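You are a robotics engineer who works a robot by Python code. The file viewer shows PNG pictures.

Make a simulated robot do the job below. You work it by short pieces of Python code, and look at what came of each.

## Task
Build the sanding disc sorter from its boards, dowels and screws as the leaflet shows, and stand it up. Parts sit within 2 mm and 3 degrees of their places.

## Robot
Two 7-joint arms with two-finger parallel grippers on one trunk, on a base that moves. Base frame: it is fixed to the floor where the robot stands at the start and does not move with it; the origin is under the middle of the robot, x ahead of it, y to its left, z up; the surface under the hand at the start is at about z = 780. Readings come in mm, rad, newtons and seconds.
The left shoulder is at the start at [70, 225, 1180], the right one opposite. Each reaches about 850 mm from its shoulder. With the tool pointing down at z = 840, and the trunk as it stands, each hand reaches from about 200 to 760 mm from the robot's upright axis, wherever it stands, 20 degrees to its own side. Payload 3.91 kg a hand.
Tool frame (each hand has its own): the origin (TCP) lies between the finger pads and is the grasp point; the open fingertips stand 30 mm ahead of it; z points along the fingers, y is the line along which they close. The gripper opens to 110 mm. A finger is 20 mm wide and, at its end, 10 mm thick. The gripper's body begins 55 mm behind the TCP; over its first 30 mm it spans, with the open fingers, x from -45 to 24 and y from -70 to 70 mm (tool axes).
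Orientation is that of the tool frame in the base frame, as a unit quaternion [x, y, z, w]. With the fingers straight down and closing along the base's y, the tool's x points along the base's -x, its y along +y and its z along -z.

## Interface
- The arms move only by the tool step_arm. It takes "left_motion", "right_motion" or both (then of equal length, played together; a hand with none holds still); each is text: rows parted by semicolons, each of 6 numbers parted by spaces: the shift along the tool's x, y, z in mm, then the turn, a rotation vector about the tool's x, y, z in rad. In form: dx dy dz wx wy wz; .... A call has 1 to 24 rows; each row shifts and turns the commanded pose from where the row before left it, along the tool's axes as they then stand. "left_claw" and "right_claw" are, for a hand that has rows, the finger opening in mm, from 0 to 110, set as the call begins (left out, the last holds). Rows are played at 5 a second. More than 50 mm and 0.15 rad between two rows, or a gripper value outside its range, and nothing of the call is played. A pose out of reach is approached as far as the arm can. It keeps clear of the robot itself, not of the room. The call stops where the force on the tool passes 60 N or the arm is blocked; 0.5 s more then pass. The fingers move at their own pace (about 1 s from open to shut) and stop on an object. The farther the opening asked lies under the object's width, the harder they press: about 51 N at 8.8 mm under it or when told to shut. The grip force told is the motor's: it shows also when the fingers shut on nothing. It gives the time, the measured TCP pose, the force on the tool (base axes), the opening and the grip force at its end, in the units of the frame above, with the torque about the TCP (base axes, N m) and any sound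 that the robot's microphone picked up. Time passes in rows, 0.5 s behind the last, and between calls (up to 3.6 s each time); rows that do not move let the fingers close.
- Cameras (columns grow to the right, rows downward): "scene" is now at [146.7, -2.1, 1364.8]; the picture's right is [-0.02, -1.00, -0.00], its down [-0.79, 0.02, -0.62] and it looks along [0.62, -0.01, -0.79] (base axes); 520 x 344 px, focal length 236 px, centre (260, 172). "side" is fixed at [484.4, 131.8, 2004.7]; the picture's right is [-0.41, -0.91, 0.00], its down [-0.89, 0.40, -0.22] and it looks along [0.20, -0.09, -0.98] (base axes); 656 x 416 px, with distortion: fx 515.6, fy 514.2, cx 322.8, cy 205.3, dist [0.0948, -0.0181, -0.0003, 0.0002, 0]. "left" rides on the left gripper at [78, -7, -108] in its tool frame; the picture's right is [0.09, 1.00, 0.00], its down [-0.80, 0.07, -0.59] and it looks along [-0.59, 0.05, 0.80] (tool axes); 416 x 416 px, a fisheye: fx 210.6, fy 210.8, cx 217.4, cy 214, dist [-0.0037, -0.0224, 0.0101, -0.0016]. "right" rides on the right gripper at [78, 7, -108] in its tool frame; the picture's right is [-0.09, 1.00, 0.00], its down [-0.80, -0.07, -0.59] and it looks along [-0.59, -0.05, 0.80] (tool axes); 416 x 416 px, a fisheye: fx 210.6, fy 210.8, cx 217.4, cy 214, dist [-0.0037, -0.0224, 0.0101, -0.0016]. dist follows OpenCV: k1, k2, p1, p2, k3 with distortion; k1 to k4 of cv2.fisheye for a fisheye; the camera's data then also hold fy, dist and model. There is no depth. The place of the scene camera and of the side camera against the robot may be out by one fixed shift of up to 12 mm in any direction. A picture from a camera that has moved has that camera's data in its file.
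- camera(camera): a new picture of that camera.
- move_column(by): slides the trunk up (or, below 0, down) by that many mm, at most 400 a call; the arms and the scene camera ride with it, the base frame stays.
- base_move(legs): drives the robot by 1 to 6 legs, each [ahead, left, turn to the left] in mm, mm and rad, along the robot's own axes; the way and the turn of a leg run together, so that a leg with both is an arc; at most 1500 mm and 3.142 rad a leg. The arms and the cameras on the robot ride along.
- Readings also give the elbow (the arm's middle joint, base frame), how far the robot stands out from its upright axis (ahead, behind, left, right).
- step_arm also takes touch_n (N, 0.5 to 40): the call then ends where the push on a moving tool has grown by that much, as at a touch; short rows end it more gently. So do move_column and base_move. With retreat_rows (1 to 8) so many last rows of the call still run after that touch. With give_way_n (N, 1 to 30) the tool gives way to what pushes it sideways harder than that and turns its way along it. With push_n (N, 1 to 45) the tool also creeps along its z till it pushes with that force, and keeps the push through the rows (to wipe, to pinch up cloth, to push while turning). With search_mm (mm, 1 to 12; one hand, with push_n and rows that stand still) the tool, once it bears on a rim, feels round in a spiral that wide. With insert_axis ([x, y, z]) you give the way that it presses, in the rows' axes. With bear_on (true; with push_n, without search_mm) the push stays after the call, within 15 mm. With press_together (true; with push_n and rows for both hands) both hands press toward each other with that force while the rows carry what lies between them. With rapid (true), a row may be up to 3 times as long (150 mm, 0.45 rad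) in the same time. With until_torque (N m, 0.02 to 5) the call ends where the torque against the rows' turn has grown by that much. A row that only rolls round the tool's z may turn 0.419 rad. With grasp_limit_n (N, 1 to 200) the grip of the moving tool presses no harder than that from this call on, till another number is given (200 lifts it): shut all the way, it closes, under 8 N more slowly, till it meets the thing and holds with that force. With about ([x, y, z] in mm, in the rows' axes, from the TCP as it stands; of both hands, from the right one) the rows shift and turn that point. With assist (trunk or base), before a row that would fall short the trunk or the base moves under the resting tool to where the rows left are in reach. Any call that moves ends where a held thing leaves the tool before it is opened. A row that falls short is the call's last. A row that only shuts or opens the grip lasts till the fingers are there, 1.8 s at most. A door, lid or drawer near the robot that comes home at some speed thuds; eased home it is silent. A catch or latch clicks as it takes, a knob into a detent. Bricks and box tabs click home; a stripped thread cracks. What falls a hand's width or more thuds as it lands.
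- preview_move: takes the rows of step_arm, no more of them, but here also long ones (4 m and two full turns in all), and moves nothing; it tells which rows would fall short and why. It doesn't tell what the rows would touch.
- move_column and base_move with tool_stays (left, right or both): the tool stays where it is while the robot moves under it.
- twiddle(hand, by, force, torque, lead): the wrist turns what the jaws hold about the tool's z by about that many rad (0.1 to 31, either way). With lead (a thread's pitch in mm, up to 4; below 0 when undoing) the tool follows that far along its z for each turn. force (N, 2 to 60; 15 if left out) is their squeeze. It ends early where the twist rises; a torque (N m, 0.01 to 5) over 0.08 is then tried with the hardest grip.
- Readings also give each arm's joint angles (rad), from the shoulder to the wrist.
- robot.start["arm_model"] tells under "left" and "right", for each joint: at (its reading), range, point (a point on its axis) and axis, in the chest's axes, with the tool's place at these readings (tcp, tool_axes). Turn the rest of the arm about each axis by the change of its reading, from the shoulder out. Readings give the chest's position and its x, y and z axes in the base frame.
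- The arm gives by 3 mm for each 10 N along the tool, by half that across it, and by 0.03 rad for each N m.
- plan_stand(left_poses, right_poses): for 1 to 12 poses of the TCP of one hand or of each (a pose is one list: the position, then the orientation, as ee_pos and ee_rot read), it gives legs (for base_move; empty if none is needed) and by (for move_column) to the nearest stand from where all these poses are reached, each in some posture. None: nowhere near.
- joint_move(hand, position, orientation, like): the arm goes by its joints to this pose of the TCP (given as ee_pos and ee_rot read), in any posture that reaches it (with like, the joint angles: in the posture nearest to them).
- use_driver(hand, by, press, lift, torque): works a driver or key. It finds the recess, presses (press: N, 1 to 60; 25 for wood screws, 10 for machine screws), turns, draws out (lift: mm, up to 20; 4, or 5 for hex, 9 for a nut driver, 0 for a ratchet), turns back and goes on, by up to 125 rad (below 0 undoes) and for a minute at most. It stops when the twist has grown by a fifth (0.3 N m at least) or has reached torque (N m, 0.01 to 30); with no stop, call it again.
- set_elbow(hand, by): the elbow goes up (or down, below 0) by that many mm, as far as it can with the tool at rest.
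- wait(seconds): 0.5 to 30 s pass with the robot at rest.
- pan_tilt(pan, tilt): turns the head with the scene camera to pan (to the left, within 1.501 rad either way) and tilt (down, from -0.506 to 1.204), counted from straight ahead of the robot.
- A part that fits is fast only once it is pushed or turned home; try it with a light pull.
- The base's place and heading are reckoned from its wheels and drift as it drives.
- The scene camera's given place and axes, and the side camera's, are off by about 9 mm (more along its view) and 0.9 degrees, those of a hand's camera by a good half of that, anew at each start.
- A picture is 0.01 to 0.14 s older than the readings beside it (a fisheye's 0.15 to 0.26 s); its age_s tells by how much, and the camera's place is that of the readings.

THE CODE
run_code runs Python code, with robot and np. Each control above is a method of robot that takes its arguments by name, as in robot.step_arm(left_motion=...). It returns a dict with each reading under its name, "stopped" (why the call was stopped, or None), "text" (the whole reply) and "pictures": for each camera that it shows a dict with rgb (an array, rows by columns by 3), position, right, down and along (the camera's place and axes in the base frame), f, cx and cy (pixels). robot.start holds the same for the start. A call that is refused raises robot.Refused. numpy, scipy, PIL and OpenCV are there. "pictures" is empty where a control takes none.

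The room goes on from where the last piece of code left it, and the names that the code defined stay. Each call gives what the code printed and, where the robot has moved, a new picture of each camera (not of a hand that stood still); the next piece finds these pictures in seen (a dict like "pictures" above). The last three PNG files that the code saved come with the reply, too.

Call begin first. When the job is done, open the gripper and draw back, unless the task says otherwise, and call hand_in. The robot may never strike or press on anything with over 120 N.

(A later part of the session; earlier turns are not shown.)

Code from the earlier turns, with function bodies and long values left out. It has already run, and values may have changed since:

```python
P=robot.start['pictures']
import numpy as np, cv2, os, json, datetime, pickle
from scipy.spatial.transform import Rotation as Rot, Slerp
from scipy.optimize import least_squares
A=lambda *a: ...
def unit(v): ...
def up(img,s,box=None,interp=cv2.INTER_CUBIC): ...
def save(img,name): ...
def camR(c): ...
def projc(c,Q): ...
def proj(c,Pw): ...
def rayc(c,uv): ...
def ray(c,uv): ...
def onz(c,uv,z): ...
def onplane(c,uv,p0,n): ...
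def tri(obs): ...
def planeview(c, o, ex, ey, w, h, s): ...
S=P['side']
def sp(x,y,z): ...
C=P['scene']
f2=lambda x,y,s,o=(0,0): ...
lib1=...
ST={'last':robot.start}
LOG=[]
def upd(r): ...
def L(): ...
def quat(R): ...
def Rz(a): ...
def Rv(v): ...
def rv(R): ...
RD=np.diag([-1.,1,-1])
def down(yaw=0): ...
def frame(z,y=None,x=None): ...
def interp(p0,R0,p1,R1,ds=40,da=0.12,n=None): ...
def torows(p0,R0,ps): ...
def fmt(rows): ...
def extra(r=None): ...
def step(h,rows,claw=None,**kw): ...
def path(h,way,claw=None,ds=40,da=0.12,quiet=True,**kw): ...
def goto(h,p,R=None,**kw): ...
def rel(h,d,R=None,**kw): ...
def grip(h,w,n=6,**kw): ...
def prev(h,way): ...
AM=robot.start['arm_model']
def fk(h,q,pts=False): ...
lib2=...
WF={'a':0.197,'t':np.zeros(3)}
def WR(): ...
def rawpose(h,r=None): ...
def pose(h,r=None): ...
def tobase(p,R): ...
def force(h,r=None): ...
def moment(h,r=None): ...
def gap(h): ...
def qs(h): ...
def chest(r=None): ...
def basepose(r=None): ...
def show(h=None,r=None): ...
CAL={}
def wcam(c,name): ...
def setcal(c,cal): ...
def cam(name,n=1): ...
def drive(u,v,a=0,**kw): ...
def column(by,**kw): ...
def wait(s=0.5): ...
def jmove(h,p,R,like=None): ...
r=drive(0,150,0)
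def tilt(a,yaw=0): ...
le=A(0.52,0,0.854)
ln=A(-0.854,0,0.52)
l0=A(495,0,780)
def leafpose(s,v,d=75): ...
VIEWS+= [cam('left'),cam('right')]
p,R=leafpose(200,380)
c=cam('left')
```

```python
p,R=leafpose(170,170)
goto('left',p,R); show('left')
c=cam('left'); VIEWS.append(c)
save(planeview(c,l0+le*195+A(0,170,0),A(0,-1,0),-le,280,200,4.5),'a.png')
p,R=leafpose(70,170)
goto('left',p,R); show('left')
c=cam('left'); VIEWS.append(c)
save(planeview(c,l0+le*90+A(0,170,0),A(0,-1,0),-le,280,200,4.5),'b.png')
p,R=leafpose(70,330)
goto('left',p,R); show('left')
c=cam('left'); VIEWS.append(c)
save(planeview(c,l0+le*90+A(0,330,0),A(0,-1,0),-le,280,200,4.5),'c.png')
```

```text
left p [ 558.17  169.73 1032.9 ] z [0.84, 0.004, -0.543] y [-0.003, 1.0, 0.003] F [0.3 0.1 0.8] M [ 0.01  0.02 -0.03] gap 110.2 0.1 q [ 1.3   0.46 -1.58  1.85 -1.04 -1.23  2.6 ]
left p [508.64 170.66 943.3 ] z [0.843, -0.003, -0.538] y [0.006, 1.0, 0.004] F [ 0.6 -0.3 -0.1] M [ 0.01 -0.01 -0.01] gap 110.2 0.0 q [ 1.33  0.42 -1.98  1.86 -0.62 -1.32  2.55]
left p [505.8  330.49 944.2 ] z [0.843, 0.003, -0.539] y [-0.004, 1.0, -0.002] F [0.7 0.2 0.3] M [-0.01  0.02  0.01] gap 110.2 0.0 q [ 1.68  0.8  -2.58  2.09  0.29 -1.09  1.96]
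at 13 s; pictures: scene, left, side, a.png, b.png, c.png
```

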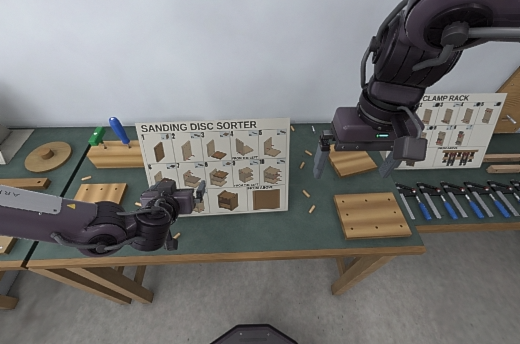

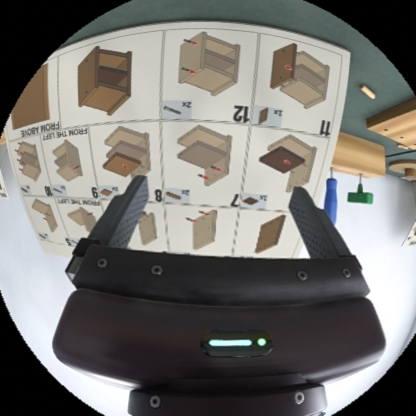

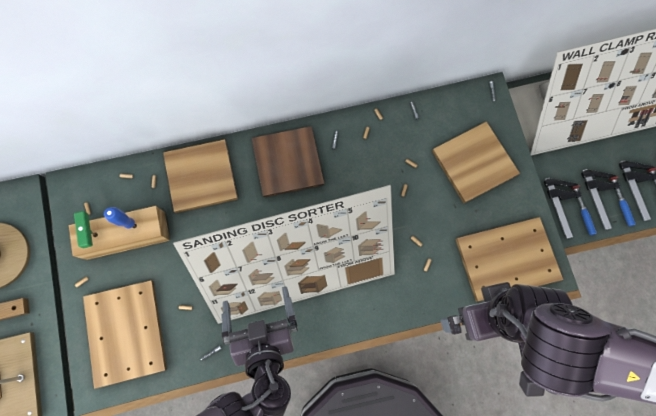

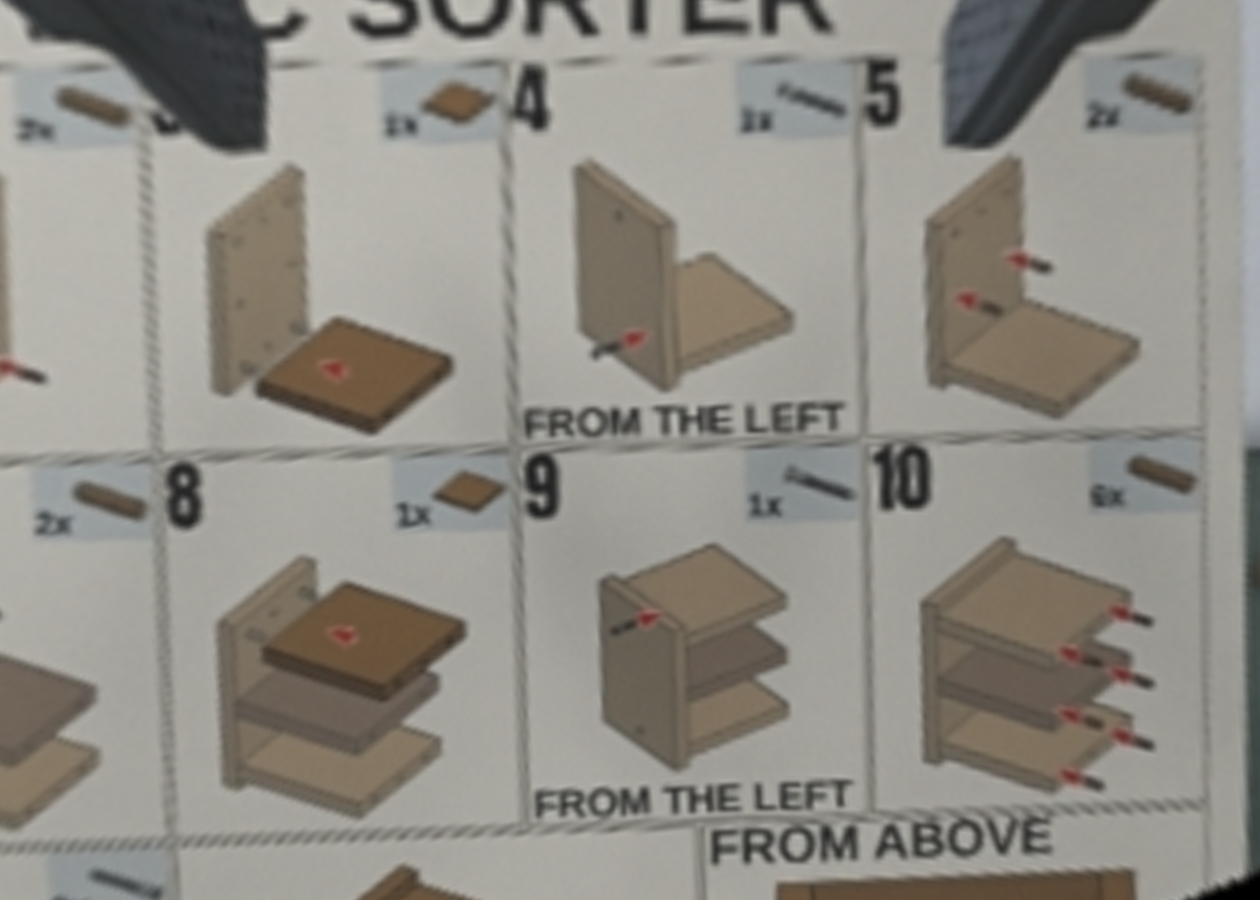

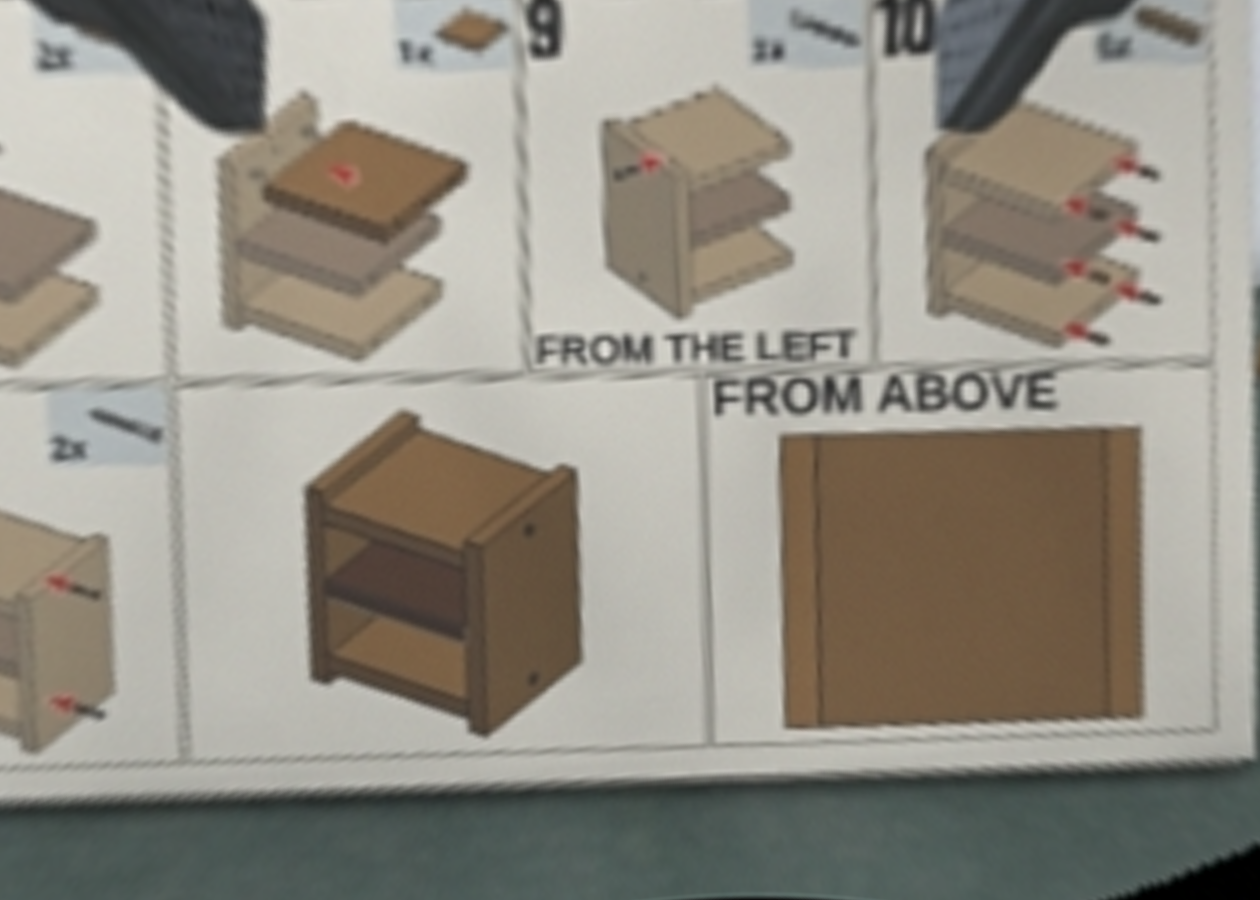

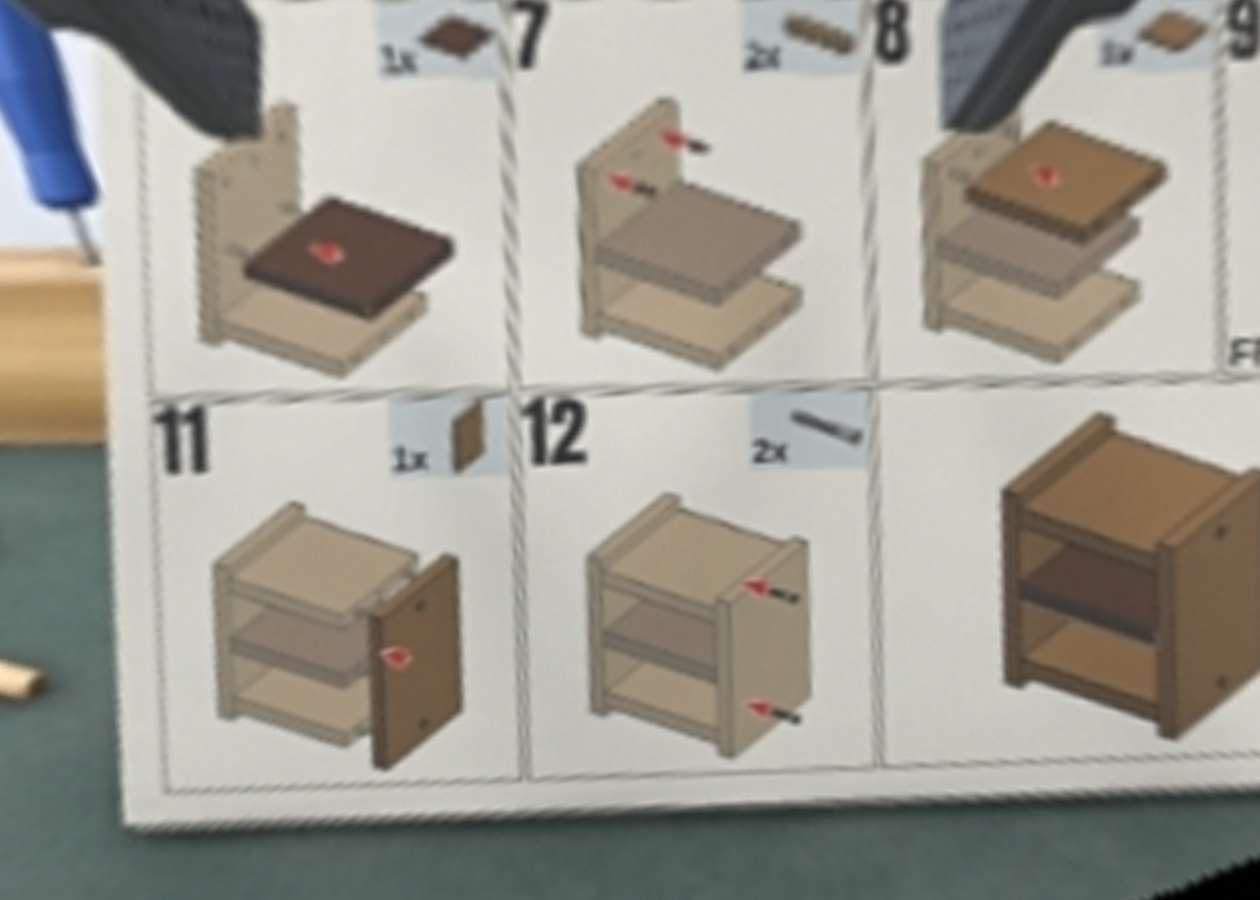

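```python
path('left',[(A(440,400,1020),tilt(0.7)),(A(450,520,1050),tilt(0))]); show('left')
r=column(-60); 
goto('right',A(520,-225,960),tilt(0)); show()
CV={'left':[],'right':[]}
c=cam('right',2); CV['right'].append(c)
save(planeview(c,A(490,-225,797),A(0,-1,0),A(-1,0,0),300,260,4),'a.png')
goto('right',A(540,-225,880),tilt(0)); show('right')
c=cam('right',2); CV['right'].append(c)
save(planeview(c,A(490,-225,797),A(0,-1,0),A(-1,0,0),300,260,4),'b.png')
```

```text
left p [ 452.65  519.14 1049.5 ] z [-0.002, -0.0, -1.0] y [-0.003, 1.0, -0.0] F [ 0.3 -0.5  0.1] M [0.02 0.   0.  ] gap 110.2 0.0 q [ 2.    1.2  -2.05  1.79 -1.47  0.13  2.14]
left p [451.43 519.1  990.3 ] z [-0.002, -0.0, -1.0] y [-0.003, 1.0, -0.0] F [-0.3  0.1 -0.5] M [-0.01 -0.    0.01] gap 110.2 0.1 q [ 2.03  1.2  -2.09  1.8  -1.45  0.14  2.15]
right p [ 519.68 -226.46  959.1 ] z [0.002, 0.004, -1.0] y [-0.001, 1.0, 0.004] F [ 0.2 -0.5  0.1] M [-0.01 -0.01  0.02] gap 109.9 0.0 q [ 2.01  0.9  -2.29  1.51 -1.21  0.29  2.12]
base [2.998, 143.36, -0.008] chest z 1241.3 t 19.5
right p [ 538.52 -225.35  880.  ] z [-0.003, -0.006, -1.0] y [-0.001, 1.0, -0.006] F [-0.3  0.4  0.1] M [-0.01 -0.01  0.02] gap 109.9 0.1 q [ 1.72  0.83 -2.16  1.32 -1.13  0.21  2.07]
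at 21 s; pictures: scene, right, left, side, a.png, b.png
```

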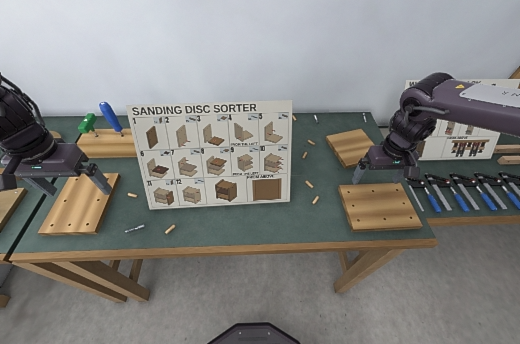

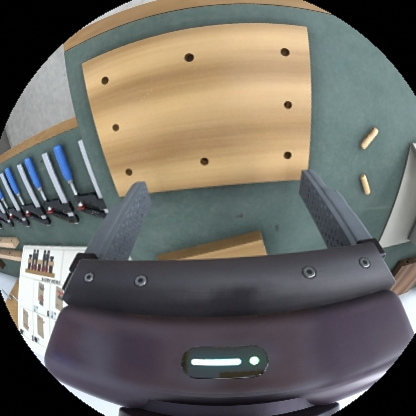

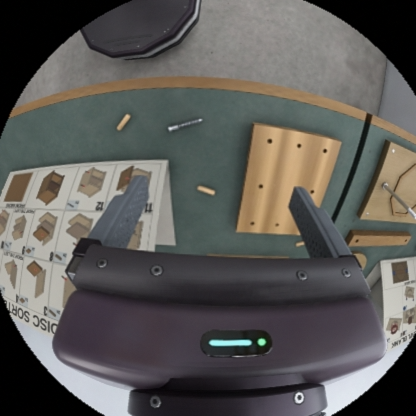

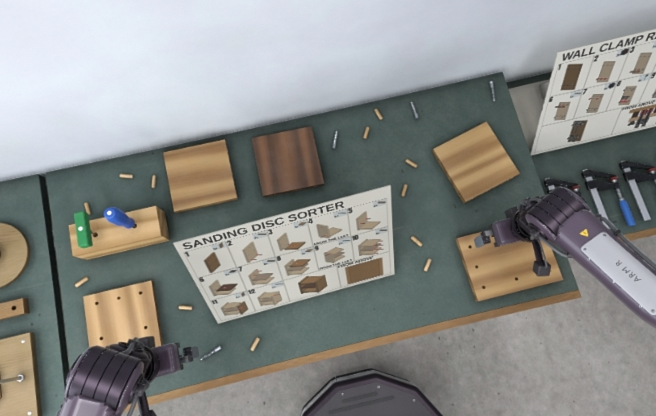

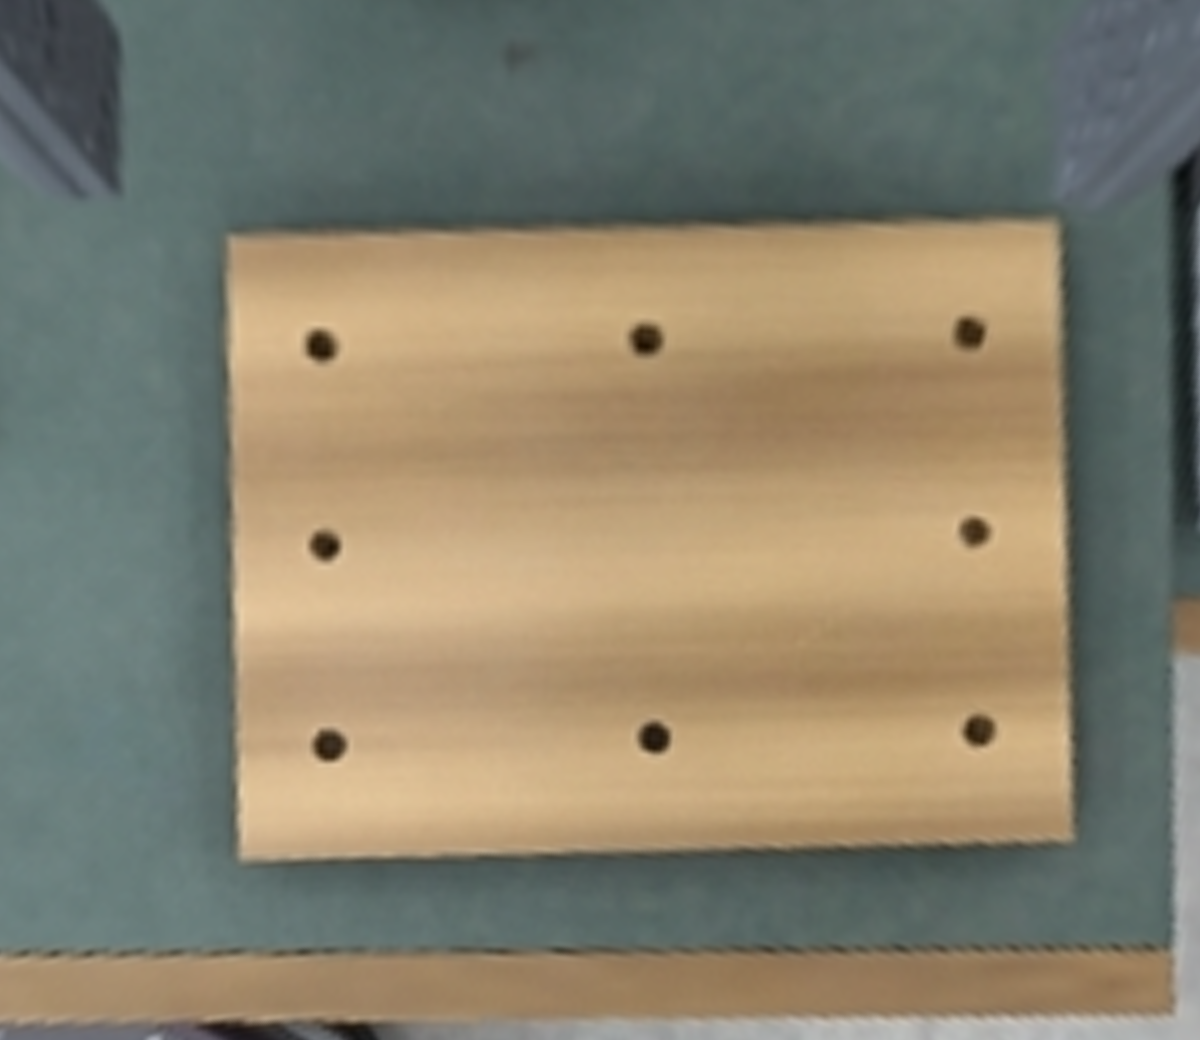

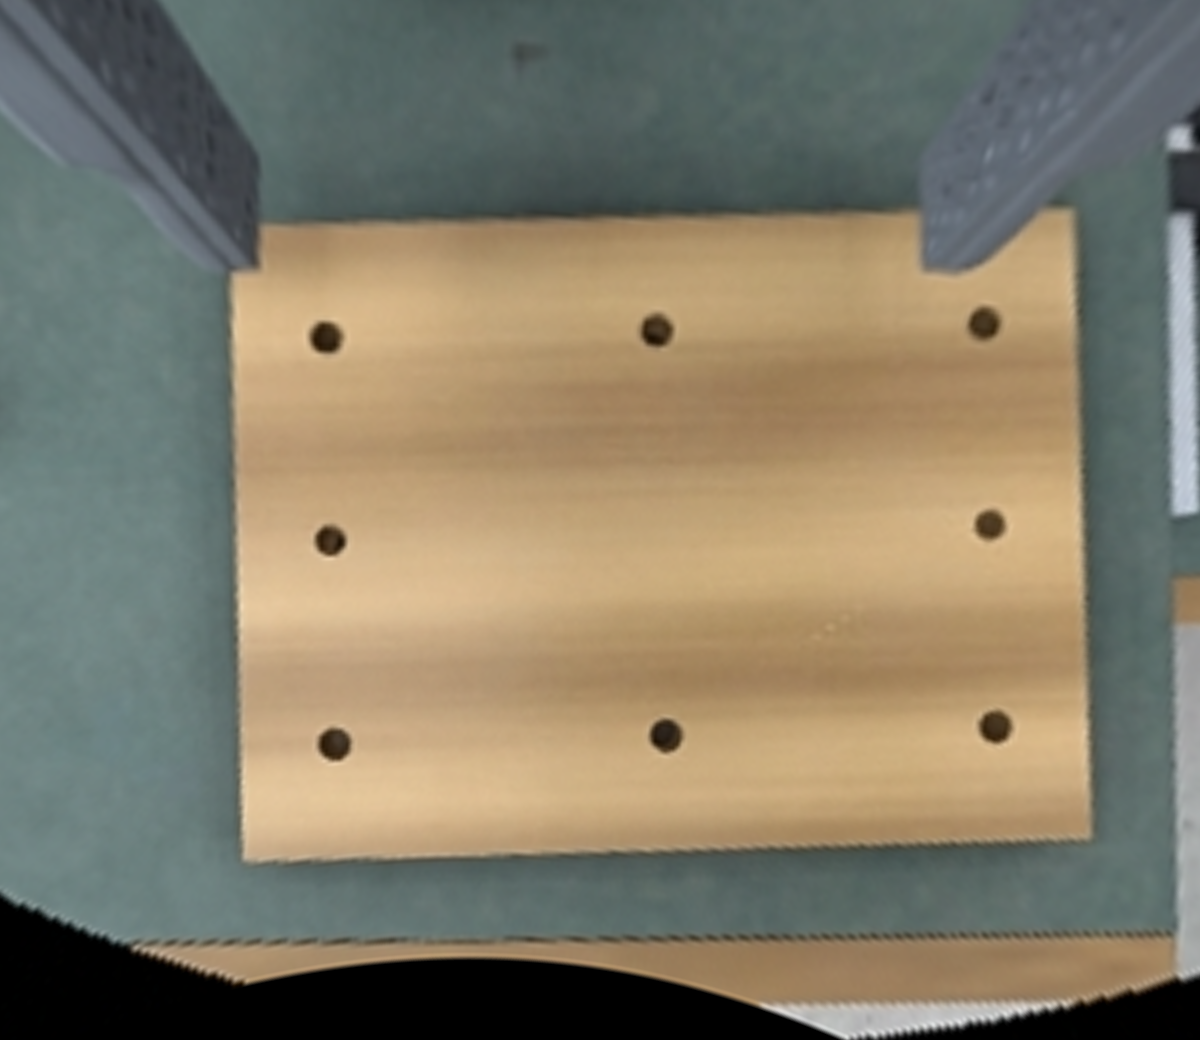

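```python
def lookpose(target,R,d,off=(35,0)):
    # TCP so that target lies d ahead of the TCP along tool z, and off in tool x,y
    return A(target)-R@A(off[0],off[1],d)
tg=A(490,-225,800)
views=[(tilt(0,0.7),110),(tilt(0,1.4),110),(tilt(0.45,0.8),130),(tilt(0.5,0),130),(tilt(0.45,-0.5),140),(tilt(0,-0.6),110),(tilt(-0.3,0),130),(Rv([0.4,0,0])@tilt(0,0),130),(Rv([-0.3,0,0])@tilt(0,0),130),(tilt(0,0.2),200)]
for R,d in views:
    p=lookpose(tg,R,d,(15,0))
    t=prev('right',[(p,R)])
    print(p,t[:150])
    if not t.startswith('every'): continue
    goto('right',p,R); wait(0.5); show('right')
    CV['right'].append(cam('right',2))
ims=[planeview(c,A(490,-225,801),A(0,-1,0),A(-1,0,0),260,200,1.5) for c in CV['right']]
def mosaic(ims,n):
    ims=list(ims)
    while len(ims)%n: ims.append(np.zeros_like(ims[0]))
    return np.vstack([np.hstack(ims[i:i+n]) for i in range(0,len(ims),n)])
save(mosaic(ims,4),'a.png')
```

```text
[ 501.47 -215.34  910.  ] every row is in reach
right p [ 501.23 -213.73  911.4 ] z [0.002, 0.001, -1.0] y [-0.643, 0.766, -0.0] F [ 0.2 -0.1  0.2] M [ 0.01 -0.02  0.03] gap 109.9 0.0 q [ 1.85  0.95 -2.19  1.56 -1.18  0.16  1.45]
[ 492.55 -210.22  910.  ] every row is in reach
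right p [ 495.36 -210.92  909.7 ] z [-0.004, 0.001, -1.0] y [-0.986, 0.168, 0.004] F [ 0.3  0.1 -0.3] M [ 0.03 -0.   -0.01] gap 109.9 0.1 q [ 1.88  0.96 -2.23  1.6  -1.17  0.17  0.77]
[ 460.01 -255.87  923.58] every row is in reach
right p [ 457.54 -256.92  922.9 ] z [0.309, 0.308, -0.9] y [-0.716, 0.699, -0.007] F [ 1.4 -0.3 -1.1] M [-0.02  0.01  0.02] gap 109.9 0.1 q [ 1.77  1.52 -2.04  1.8  -0.91  0.17  1.05]
[ 440.84 -225.    921.28] every row is in reach
right p [ 440.47 -223.    921.9 ] z [0.482, 0.007, -0.876] y [-0.002, 1.0, 0.007] F [-0.2  0.1  0.3] M [-0.02  0.02 -0.01] gap 109.9 0.0 q [ 1.7   1.59 -2.01  2.13 -0.83 -0.38  1.95]
[ 448.41 -202.28  932.59] every row is in reach
right p [ 449.05 -202.63  933.  ] z [0.377, -0.214, -0.901] y [0.483, 0.876, -0.006] F [ 0.4  0.3 -0.1] M [-0.01 -0.01  0.  ] gap 109.9 0.0 q [ 1.83  1.26 -2.09  2.12 -1.18 -0.51  2.85]
[ 502.38 -233.47  910.  ] every row is in reach
right p [ 502.51 -233.97  909.3 ] z [-0.004, -0.001, -1.0] y [0.564, 0.826, -0.003] F [ 0.  -0.1  0.1] M [ 0.01 -0.03  0.01] gap 109.9 0.0 q [ 1.74  1.   -2.03  1.5  -1.27  0.11  2.65]
[ 542.75 -225.    919.76] every row is in reach
right p [ 542.66 -224.63  920.2 ] z [-0.288, -0.001, -0.958] y [-0.001, 1.0, -0.001] F [-0.2  0.8 -0.5] M [-0.02 -0.    0.01] gap 109.9 0.0 q [ 1.74  0.52 -2.32  0.89 -1.43  0.62  1.83]
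[ 505.   -275.62  919.74] every row is in reach
right p [ 504.89 -275.51  918.1 ] z [-0.004, 0.392, -0.92] y [-0.002, 0.92, 0.392] F [-0.6  0.7  0.1] M [-0.03 -0.02 -0.01] gap 109.9 0.0 q [ 1.76  1.08 -2.13  1.23 -1.16  0.61  1.75]
[ 505.   -186.58  924.19] every row is in reach
right p [ 505.26 -187.43  926.3 ] z [0.005, -0.296, -0.955] y [0.002, 0.955, -0.296] F [-0.7 -0.4  0.3] M [0.03 0.07 0.02] gap 109.9 0.1 q [ 1.83  0.75 -2.14  1.59 -1.38 -0.04  2.37]
[ 504.7  -222.02 1000.  ] every row is in reach
right p [ 506.25 -220.48  999.2 ] z [-0.006, -0.001, -1.0] y [-0.196, 0.981, 0.0] F [-1.  -0.5  0.4] M [ 0.   -0.01 -0.02] gap 109.9 0.0 q [ 2.05  0.96 -2.18  1.57 -1.37  0.27  1.92]
at 43 s; pictures: scene, right, side, a.png
```

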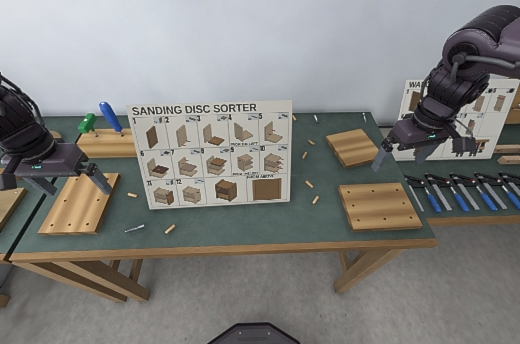

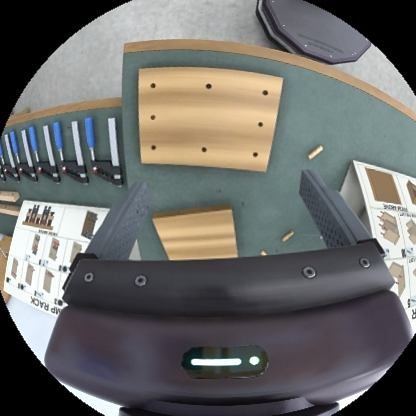

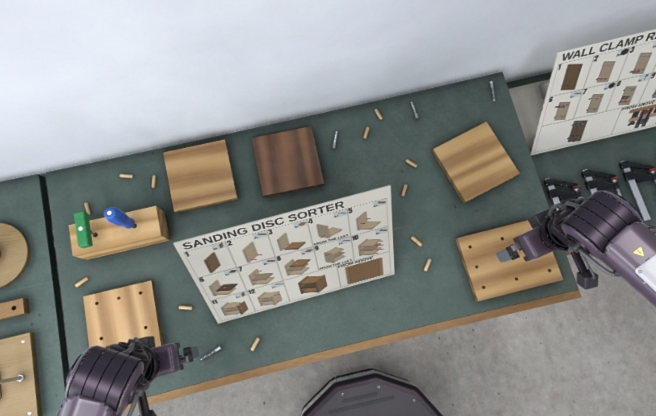

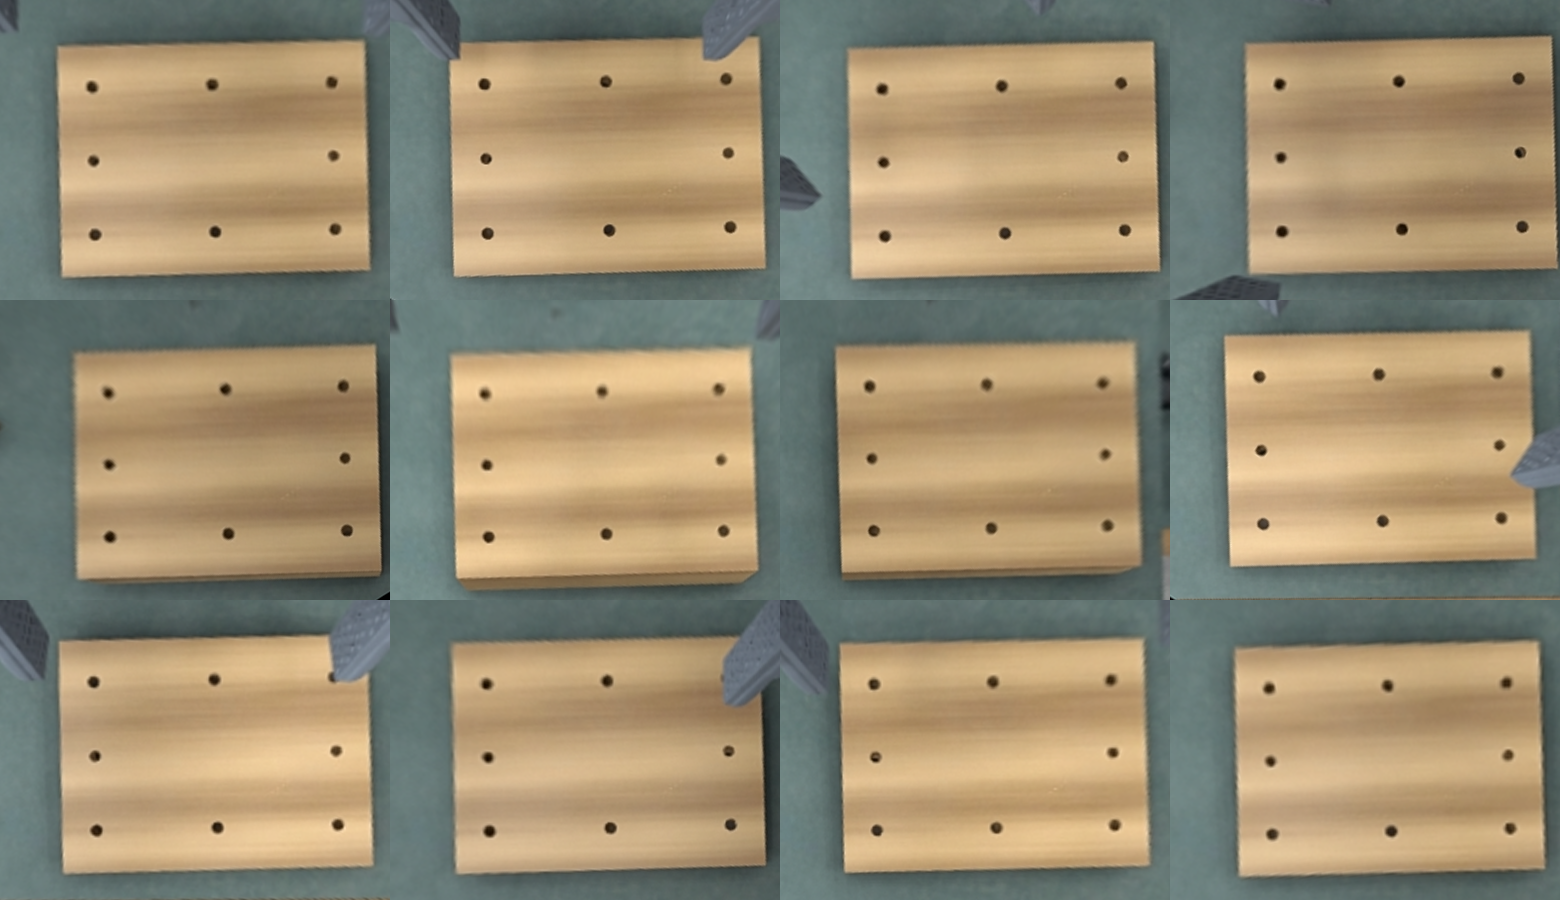

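```python
lib3=r'''
def mosaic(ims,n):
    ims=list(ims)
    while len(ims)%n: ims.append(np.zeros_like(ims[0]))
    return np.vstack([np.hstack(ims[i:i+n]) for i in range(0,len(ims),n)])
def findhole(c,p,ex=(0,-1,0),ey=(-1,0,0),rad=4,search=9,lo=0.55,hi=0.85,dbg=False):
    # dark round spot near p in the plane; gives point in plane, pixel, quality
    ex=A(ex);ey=A(ey); s=5; p=A(p)
    W=2*(search+rad+5)
    im=planeview(c,p,ex,ey,W,W,s).astype(np.float32); g=im[...,0]*0.6+im[...,1]*0.4
    n=g.shape[0]; yy,xx=np.mgrid[:n,:n]; X=xx/s-W/2; Y=yy/s-W/2
    k=int((rad+3)*s); ky,kx=np.mgrid[-k:k+1,-k:k+1]; kr=np.hypot(kx,ky)/s
    K=(kr<rad*0.8)/np.sum(kr<rad*0.8)*-1.0+((kr>rad+1)&(kr<rad+3))/np.sum((kr>rad+1)&(kr<rad+3))
    sc=cv2.filter2D(g,-1,K.astype(np.float32)); sc[np.hypot(X,Y)>search]=-1e9
    j,i=np.unravel_index(np.argmax(sc),sc.shape); x,y=X[j,i],Y[j,i]
    for it in range(4):
        rr=np.hypot(X-x,Y-y); ring=(rr>rad+2)&(rr<rad+3.6)
        M=np.stack([np.ones(ring.sum()),X[ring]-x,Y[ring]-y],1); co=np.linalg.lstsq(M,g[ring],rcond=None)[0]
        bg=co[0]+co[1]*(X-x)+co[2]*(Y-y); rough=np.std(g[ring]-bg[ring])/max(co[0],1)
        w=np.clip((hi-g/np.maximum(bg,1))/(hi-lo),0,1)*(rr<rad+2)
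        if w.sum()<1: return None
        x=(w*X).sum()/w.sum(); y=(w*Y).sum()/w.sum()
    r=np.sqrt(w.sum()/np.pi)/s; q=p+ex*x+ey*y
    col=im[ring].mean(0)
    return dict(p=q,uv=proj(c,q),r=r,rough=rough,col=col)
def rawcam(c):
    return c.get('raw') or (c['position'].copy(),camR(c))
def applycal(c,x):
    c=dict(c); p,R=rawcam(c); c['raw']=(p,R)
    c.setdefault('rawk',(c['f'],c.get('fy',c['f']),c['cx'],c['cy']))
    M=R@Rv(x[3:6]); c['position']=p+R@x[:3]; c['right'],c['down'],c['along']=M[:,0],M[:,1],M[:,2]
    f,fy,cx,cy=c['rawk']
    if len(x)>6: c['f']=f*(1+x[6]); c['fy']=fy*(1+x[6]); c['cx']=cx+x[7]; c['cy']=cy+x[8]
    return c
def wcam(c,name):
    c=dict(c); c['name']=name
    c['position']=WR()@c['position']+WF['t']
    for k in('right','down','along'): c[k]=WR()@c[k]
    if name in('left','right'):
        c['tcp']=pose(name); c['gap']=gap(name); c['q']=qs(name)
    c['chest']=chest(); c['basepose']=basepose()
    if name in CAL: c=applycal(c,CAL[name])
    return c
HL=np.array([(a,b) for a in(-78,0,78) for b in(-48,0,48) if (a,b)!=(0,0)],float)
def boardholes(cx,cy,ang,z,HL=HL):
    return np.c_[HL,np.zeros(len(HL))]@Rz(ang).T+A(cx,cy,z)
'''
exec(lib3)
H0=boardholes(494,-238,np.pi/2+0.02,801)
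def collect(cs,H0,search=10):
    obs=[]
    for k,c in enumerate(cs):
        for j,p in enumerate(H0):
            f=findhole(c,p,search=search)
            if f and f['rough']<0.06 and 3<f['r']<5 and f['col'][0]>f['col'][2]*1.2: obs.append((k,j,f['uv'],f['r']))
    return obs
obs=collect(CV['right'],H0); print(len(obs))
def bundle(cs,obs,H0,nk=6):
    def res(x):
        cc=[applycal(c,x[:nk]) for c in cs]; H=x[nk:].reshape(-1,3)
        return np.concatenate([proj(cc[k],H[j])-uv for k,j,uv,_ in obs])
    s=least_squares(res,np.r_[np.zeros(nk),H0.ravel()],x_scale='jac',loss='soft_l1',f_scale=0.5)
    e=res(s.x).reshape(-1,2); return s.x[:nk],s.x[nk:].reshape(-1,3),e
for nk in(6,9):
    x,H,e=bundle(CV['right'],obs,H0,nk); print(np.round(x,4).tolist(),'rms',e.std()); print(H)
    for k in range(12):
        m=np.array([o[0]==k for o in obs]); print(k,m.sum(),e[m].mean(0),e[m].std(0))
```

```text
93
[-4.0156, -3.4803, 13.4268, -0.0139, -0.0058, 0.0082] rms 0.574129644026029
[[ 540.67 -319.25  796.94]
 [ 493.39 -320.03  796.8 ]
 [ 446.22 -320.72  796.58]
 [ 539.79 -242.53  796.95]
 [ 445.01 -243.77  796.99]
 [ 538.9  -165.29  797.06]
 [ 491.35 -166.05  797.18]
 [ 443.87 -166.75  797.22]]
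0 8 [-0.95  0.64] [0.48 0.27]
1 8 [ 0.6  -0.05] [0.12 0.14]
2 8 [-0.52  0.88] [0.12 0.06]
3 7 [ 0.14 -0.09] [0.14 0.14]
4 8 [-0.19 -0.49] [0.19 0.18]
5 8 [-0.58  0.33] [0.11 0.1 ]
6 8 [0.23 0.13] [0.19 0.08]
7 8 [-1.16 -0.01] [0.18 0.2 ]
8 7 [-0.01  0.01] [0.14 0.08]
9 7 [ 0.44 -0.22] [0.14 0.17]
10 8 [ 0.61 -0.88] [0.08 0.07]
11 8 [ 0.85 -0.18] [0.08 0.12]
[-4.4975, -3.1581, 12.6571, -0.0145, -0.0179, 0.0072, 0.005, -2.8666, 0.5814] rms 0.5719550940063264
[[ 540.53 -319.05  797.  ]
 [ 493.36 -319.88  796.8 ]
 [ 446.31 -320.54  796.48]
 [ 539.74 -242.59  796.89]
 [ 445.07 -243.74  796.95]
 [ 538.84 -165.47  797.01]
 [ 491.38 -166.17  797.12]
 [ 443.99 -166.76  797.13]]
0 8 [-1.02  0.62] [0.48 0.26]
1 8 [ 0.61 -0.08] [0.17 0.19]
2 8 [-0.51  0.89] [0.18 0.05]
3 7 [ 0.16 -0.09] [0.23 0.1 ]
4 8 [-0.18 -0.48] [0.16 0.19]
5 8 [-0.57  0.32] [0.13 0.1 ]
6 8 [0.22 0.12] [0.19 0.08]
7 8 [-1.12  0.01] [0.16 0.19]
8 7 [-0.02  0.03] [0.14 0.08]
9 7 [ 0.47 -0.21] [0.12 0.18]
10 8 [ 0.61 -0.87] [0.13 0.08]
11 8 [ 0.75 -0.2 ] [0.06 0.13]
at 43 s; pictures: none, as the robot has not moved
```

```python
CAL['right']=bundle(CV['right'],obs,H0,6)[0]
H1=bundle(CV['right'],obs,H0,6)[1]
def meas(h,H):
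    c=cam(h); fs=[findhole(c,p,search=5) for p in H]
    uv=np.array([f['uv'] for f in fs]); P_=np.array([f['p'] for f in fs])
    return c,uv.mean(0),P_.mean(0)
def rep(tag):
    c,uv,pm=meas('right',H1); print(tag,pose('right')[0],L()['right_ee_rot'],c['raw'][0],rv(c['raw'][1]).round(4).tolist(),'uv',uv,'board',pm, 't',L()['t'])
rep('still')
wait(1); rep('wait')
for i in range(3):
    step('left',[[0,0,-3*(-1)**i,0,0,0]]); rep('other arm')
for i in range(3):
    step('right',[[0,0,0,0,0,0]]); rep('zero row')
for i in range(4):
    step('right',[[0,0,-3,0,0,0],[0,0,3,0,0,0]]); rep('jiggle')
for i in range(4):
    step('right',[[0,20*(-1)**i,0,0,0,0],[0,-20*(-1)**i,0,0,0,0],[0]*6]); rep('side')
```

```text
still [ 506.25 -220.48  999.2 ] [0.0, 1.0, 0.0, -0.003] [ 428.64 -229.65 1108.  ] [1.7644, 1.9727, 0.6406] uv [206.24 119.36] board [ 492.78 -244.29  796.97] t 43.2
wait [ 506.34 -220.46  999.  ] [0.0, 1.0, 0.0, -0.003] [ 428.82 -229.51 1107.9 ] [1.7645, 1.9728, 0.64] uv [206.37 119.46] board [ 492.98 -244.06  796.97] t 44.2
other arm [ 506.34 -220.46  999.1 ] [0.0, 1.0, 0.0, -0.003] [ 428.72 -229.53 1107.9 ] [1.7644, 1.9728, 0.6401] uv [206.36 119.45] board [ 492.9  -244.1   796.97] t 44.7
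other arm [ 506.13 -220.4   999.1 ] [0.0, 1.0, 0.0, -0.003] [ 428.6  -229.45 1108.  ] [1.7647, 1.9727, 0.6398] uv [206.36 119.43] board [ 492.68 -244.05  796.97] t 46.0
other arm [ 506.25 -220.48  999.1 ] [0.0, 1.0, 0.0, -0.003] [ 428.72 -229.53 1107.9 ] [1.7645, 1.9727, 0.64] uv [206.42 119.49] board [ 492.95 -244.02  796.97] t 46.5
zero row [ 506.44 -220.44  999.1 ] [0.0, 1.0, 0.0, -0.003] [ 428.82 -229.51 1107.9 ] [1.7645, 1.9727, 0.6401] uv [206.36 119.47] board [ 493.02 -244.05  796.97] t 46.8
zero row [ 506.34 -220.46  999.1 ] [0.0, 1.0, 0.0, -0.003] [ 428.72 -229.53 1107.9 ] [1.7645, 1.9726, 0.6401] uv [206.39 119.43] board [ 492.88 -244.05  796.97] t 47.1
zero row [ 506.34 -220.46  999.1 ] [0.0, 1.0, 0.0, -0.003] [ 428.72 -229.53 1107.9 ] [1.7645, 1.9727, 0.6401] uv [206.37 119.45] board [ 492.88 -244.06  796.97] t 47.4
jiggle [ 505.38 -220.24  997.9 ] [0.0, 1.0, 0.0, -0.003] [ 430.29 -227.68 1106.8 ] [1.7681, 1.9718, 0.642] uv [206.25 119.04] board [ 493.31 -241.57  796.97] t 48.1
jiggle [ 505.48 -220.73  998.1 ] [-0.001, 1.0, 0.0, -0.003] [ 427.64 -228.72 1108.7 ] [1.7659, 1.9732, 0.6426] uv [206.6  119.05] board [ 491.23 -242.2   796.97] t 48.8
jiggle [ 505.03 -220.52  998.4 ] [0.0, 1.0, 0.0, -0.003] [ 427.19 -228.51 1109.  ] [1.7662, 1.9724, 0.6428] uv [206.65 118.83] board [ 490.59 -241.95  796.97] t 49.5
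jiggle [ 504.99 -221.85 1000.1 ] [0.0, 1.0, 0.0, -0.003] [ 428.99 -229.37 1108.1 ] [1.7678, 1.9712, 0.6433] uv [206.81 119.44] board [ 493.11 -242.27  796.97] t 50.3
side [ 505.21 -221.91  999.4 ] [0.0, 1.0, 0.0, -0.003] [ 428.91 -229.49 1107.6 ] [1.7665, 1.9731, 0.6405] uv [206.99 119.47] board [ 492.55 -242.7   796.97] t 51.2
side [ 506.48 -221.65  997.9 ] [-0.001, 1.0, -0.001, -0.003] [ 429.33 -229.   1107.5 ] [1.7658, 1.9731, 0.641] uv [207.41 119.23] board [ 492.71 -241.59  796.97] t 52.1
side [ 505.81 -220.36  998.  ] [0.0, 1.0, 0.0, -0.003] [ 428.82 -229.51 1107.3 ] [1.7678, 1.9724, 0.6415] uv [207.13 119.35] board [ 492.15 -242.19  796.97] t 53.1
side [ 506.3  -221.28  998.6 ] [0.0, 1.0, 0.0, -0.003] [ 428.19 -228.92 1108.1 ] [1.7668, 1.9705, 0.6404] uv [205.96 119.66] board [ 492.76 -243.91  796.97] t 54.2
at 54 s; pictures: scene, left, side
```

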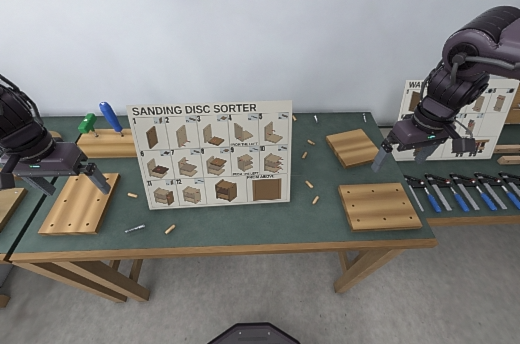

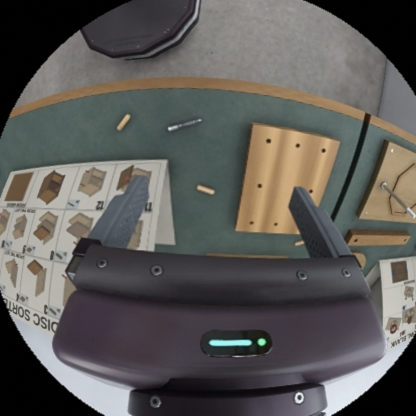

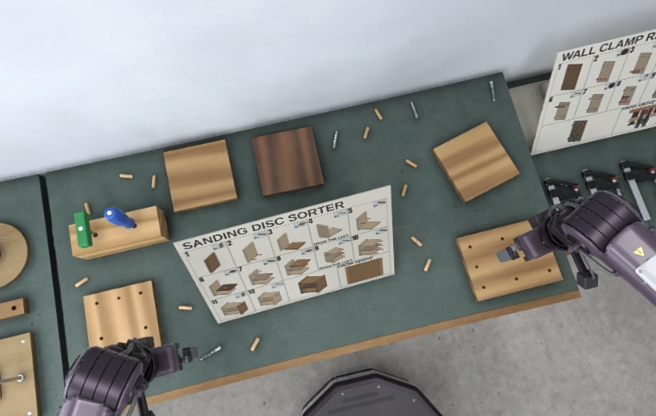

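```python
lib4=r'''
def lookpose(target,R,d,off=(35,0)):
    return A(target)-R@A(off[0],off[1],d)
def tilt(a,yaw=0): return Rz(yaw)@Rv([0,-a,0])@RD
def calviews(h,tg,specs,zmin=862):
    out=[]
    for yaw,tx,ty,d,ox,oy in specs:
        R=Rz(yaw)@Rv([tx,0,0])@Rv([0,-ty,0])@RD
        p=lookpose(tg,R,d,(ox,oy))
        low=min((p+R@A(0,s*60,30))[2] for s in(-1,1))
        if low<zmin-35: p[2]+=zmin-35-low
        t=prev(h,[(p,R)])
        if not t.startswith('every'): print('skip',yaw,tx,ty,t[:80]); continue
        goto(h,p,R); wait(0.5); out.append(cam(h,1))
    return out
'''
exec(lib4)
rng=np.random.default_rng(0)
specs=[]
for yaw in [0.0,-0.4,-0.75,-0.3,0.2,0.6,1.0,1.4,1.8,2.1,2.4,2.0,1.6,1.2,0.8,0.4,0.0,-0.3,0.1,0.5,0.9,0.3]:
    specs.append((yaw,rng.uniform(-0.2,0.2),rng.uniform(-0.15,0.35),rng.uniform(65,130),rng.uniform(20,50),rng.uniform(-20,20)))
CV['right']+=calviews('right',A(492,-243,797),specs)
show(); print(len(CV['right']))
```

```text
SHORT right [-1.51  1.58  2.18] 0.003
   >> right joints allow a turn about the tool's z of: [1.047, -5.061]
SHORT right [ 2.91  2.62 -0.38] 0.007
   >> right joints allow a turn about the tool's z of: [2.967, -3.142]
SHORT right [-0.67  1.63  2.85] 0.009
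   >> right joints allow a turn about the tool's z of: [2.443, -3.665]
left p [451.82 519.18 994.8 ] z [-0.002, -0.0, -1.0] y [-0.003, 1.0, -0.0] F [-0.1 -0.6 -0.5] M [ 0.    0.   -0.02] gap 110.2 0.1 q [ 2.06  1.2  -2.1   1.8  -1.46  0.15  2.15]
right p [ 507.59 -251.72  924.3 ] z [0.063, 0.037, -0.997] y [-0.299, 0.954, 0.016] F [ 0.8 -0.3 -0.8] M [-0.03 -0.05  0.01] gap 109.9 0.1 q [ 1.8   1.08 -2.05  1.52 -1.22  0.13  1.69]
base [2.998, 143.36, -0.008] chest z 1236.4 t 97.6
34
at 98 s; pictures: scene, right, side
```

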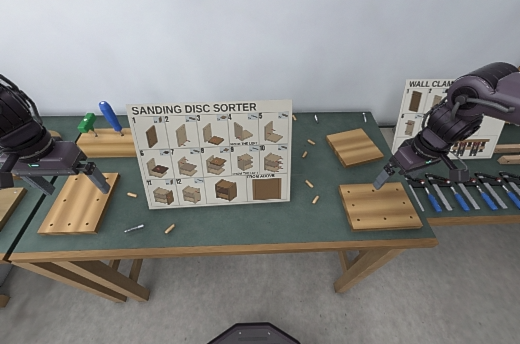

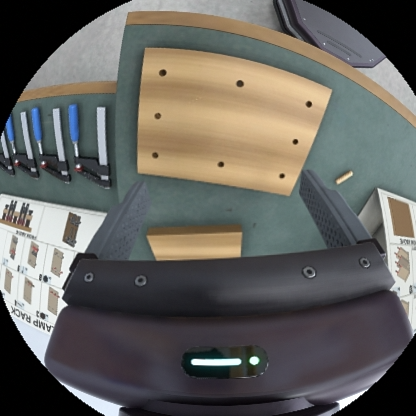

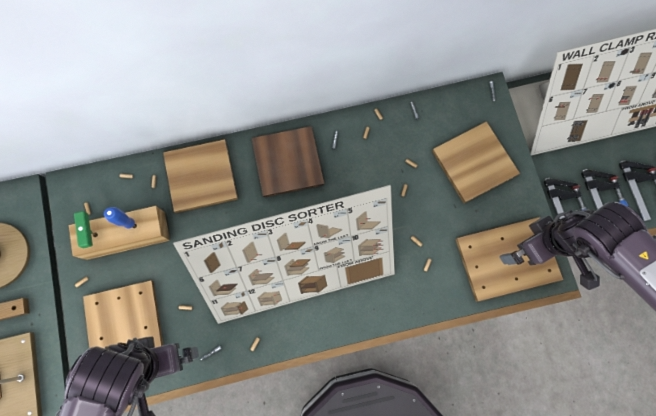

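```python
goto('right',A(430,-150,1000),tilt(0,0.3))
goto('left',A(500,620,1000),tilt(0,0))
r=drive(30,400,0); show()
goto('left',A(560,660,980),tilt(0,0)); wait()
c=cam('left',2); CV['left'].append(c)
save(planeview(c,A(620,620,797),A(0,-1,0),A(-1,0,0),500,560,2),'a.png')
```

```text
SHORT left [-1.31 -0.51 -3.1 ] 0.007
   >> left joints allow a turn about the tool's z of: [4.712, -1.222]
left p [526.84 874.94 998.6 ] z [0.002, -0.004, -1.0] y [0.005, 1.0, -0.004] F [-0.1  0.1 -0.3] M [0.03 0.02 0.01] gap 110.2 0.0 q [ 2.06  1.12 -2.2   1.37 -1.43  0.24  1.77]
right p [457.33 105.35 999.2 ] z [0.002, 0.0, -1.0] y [-0.295, 0.956, -0.0] F [-0.  -0.3  1.1] M [0.01 0.   0.  ] gap 109.9 0.1 q [ 2.1   1.06 -2.13  1.99 -1.39  0.19  2.13]
base [27.517, 401.145, -0.011] chest z 1238.3 t 103.2
at 106 s; pictures: scene, right, left, side, a.png
```

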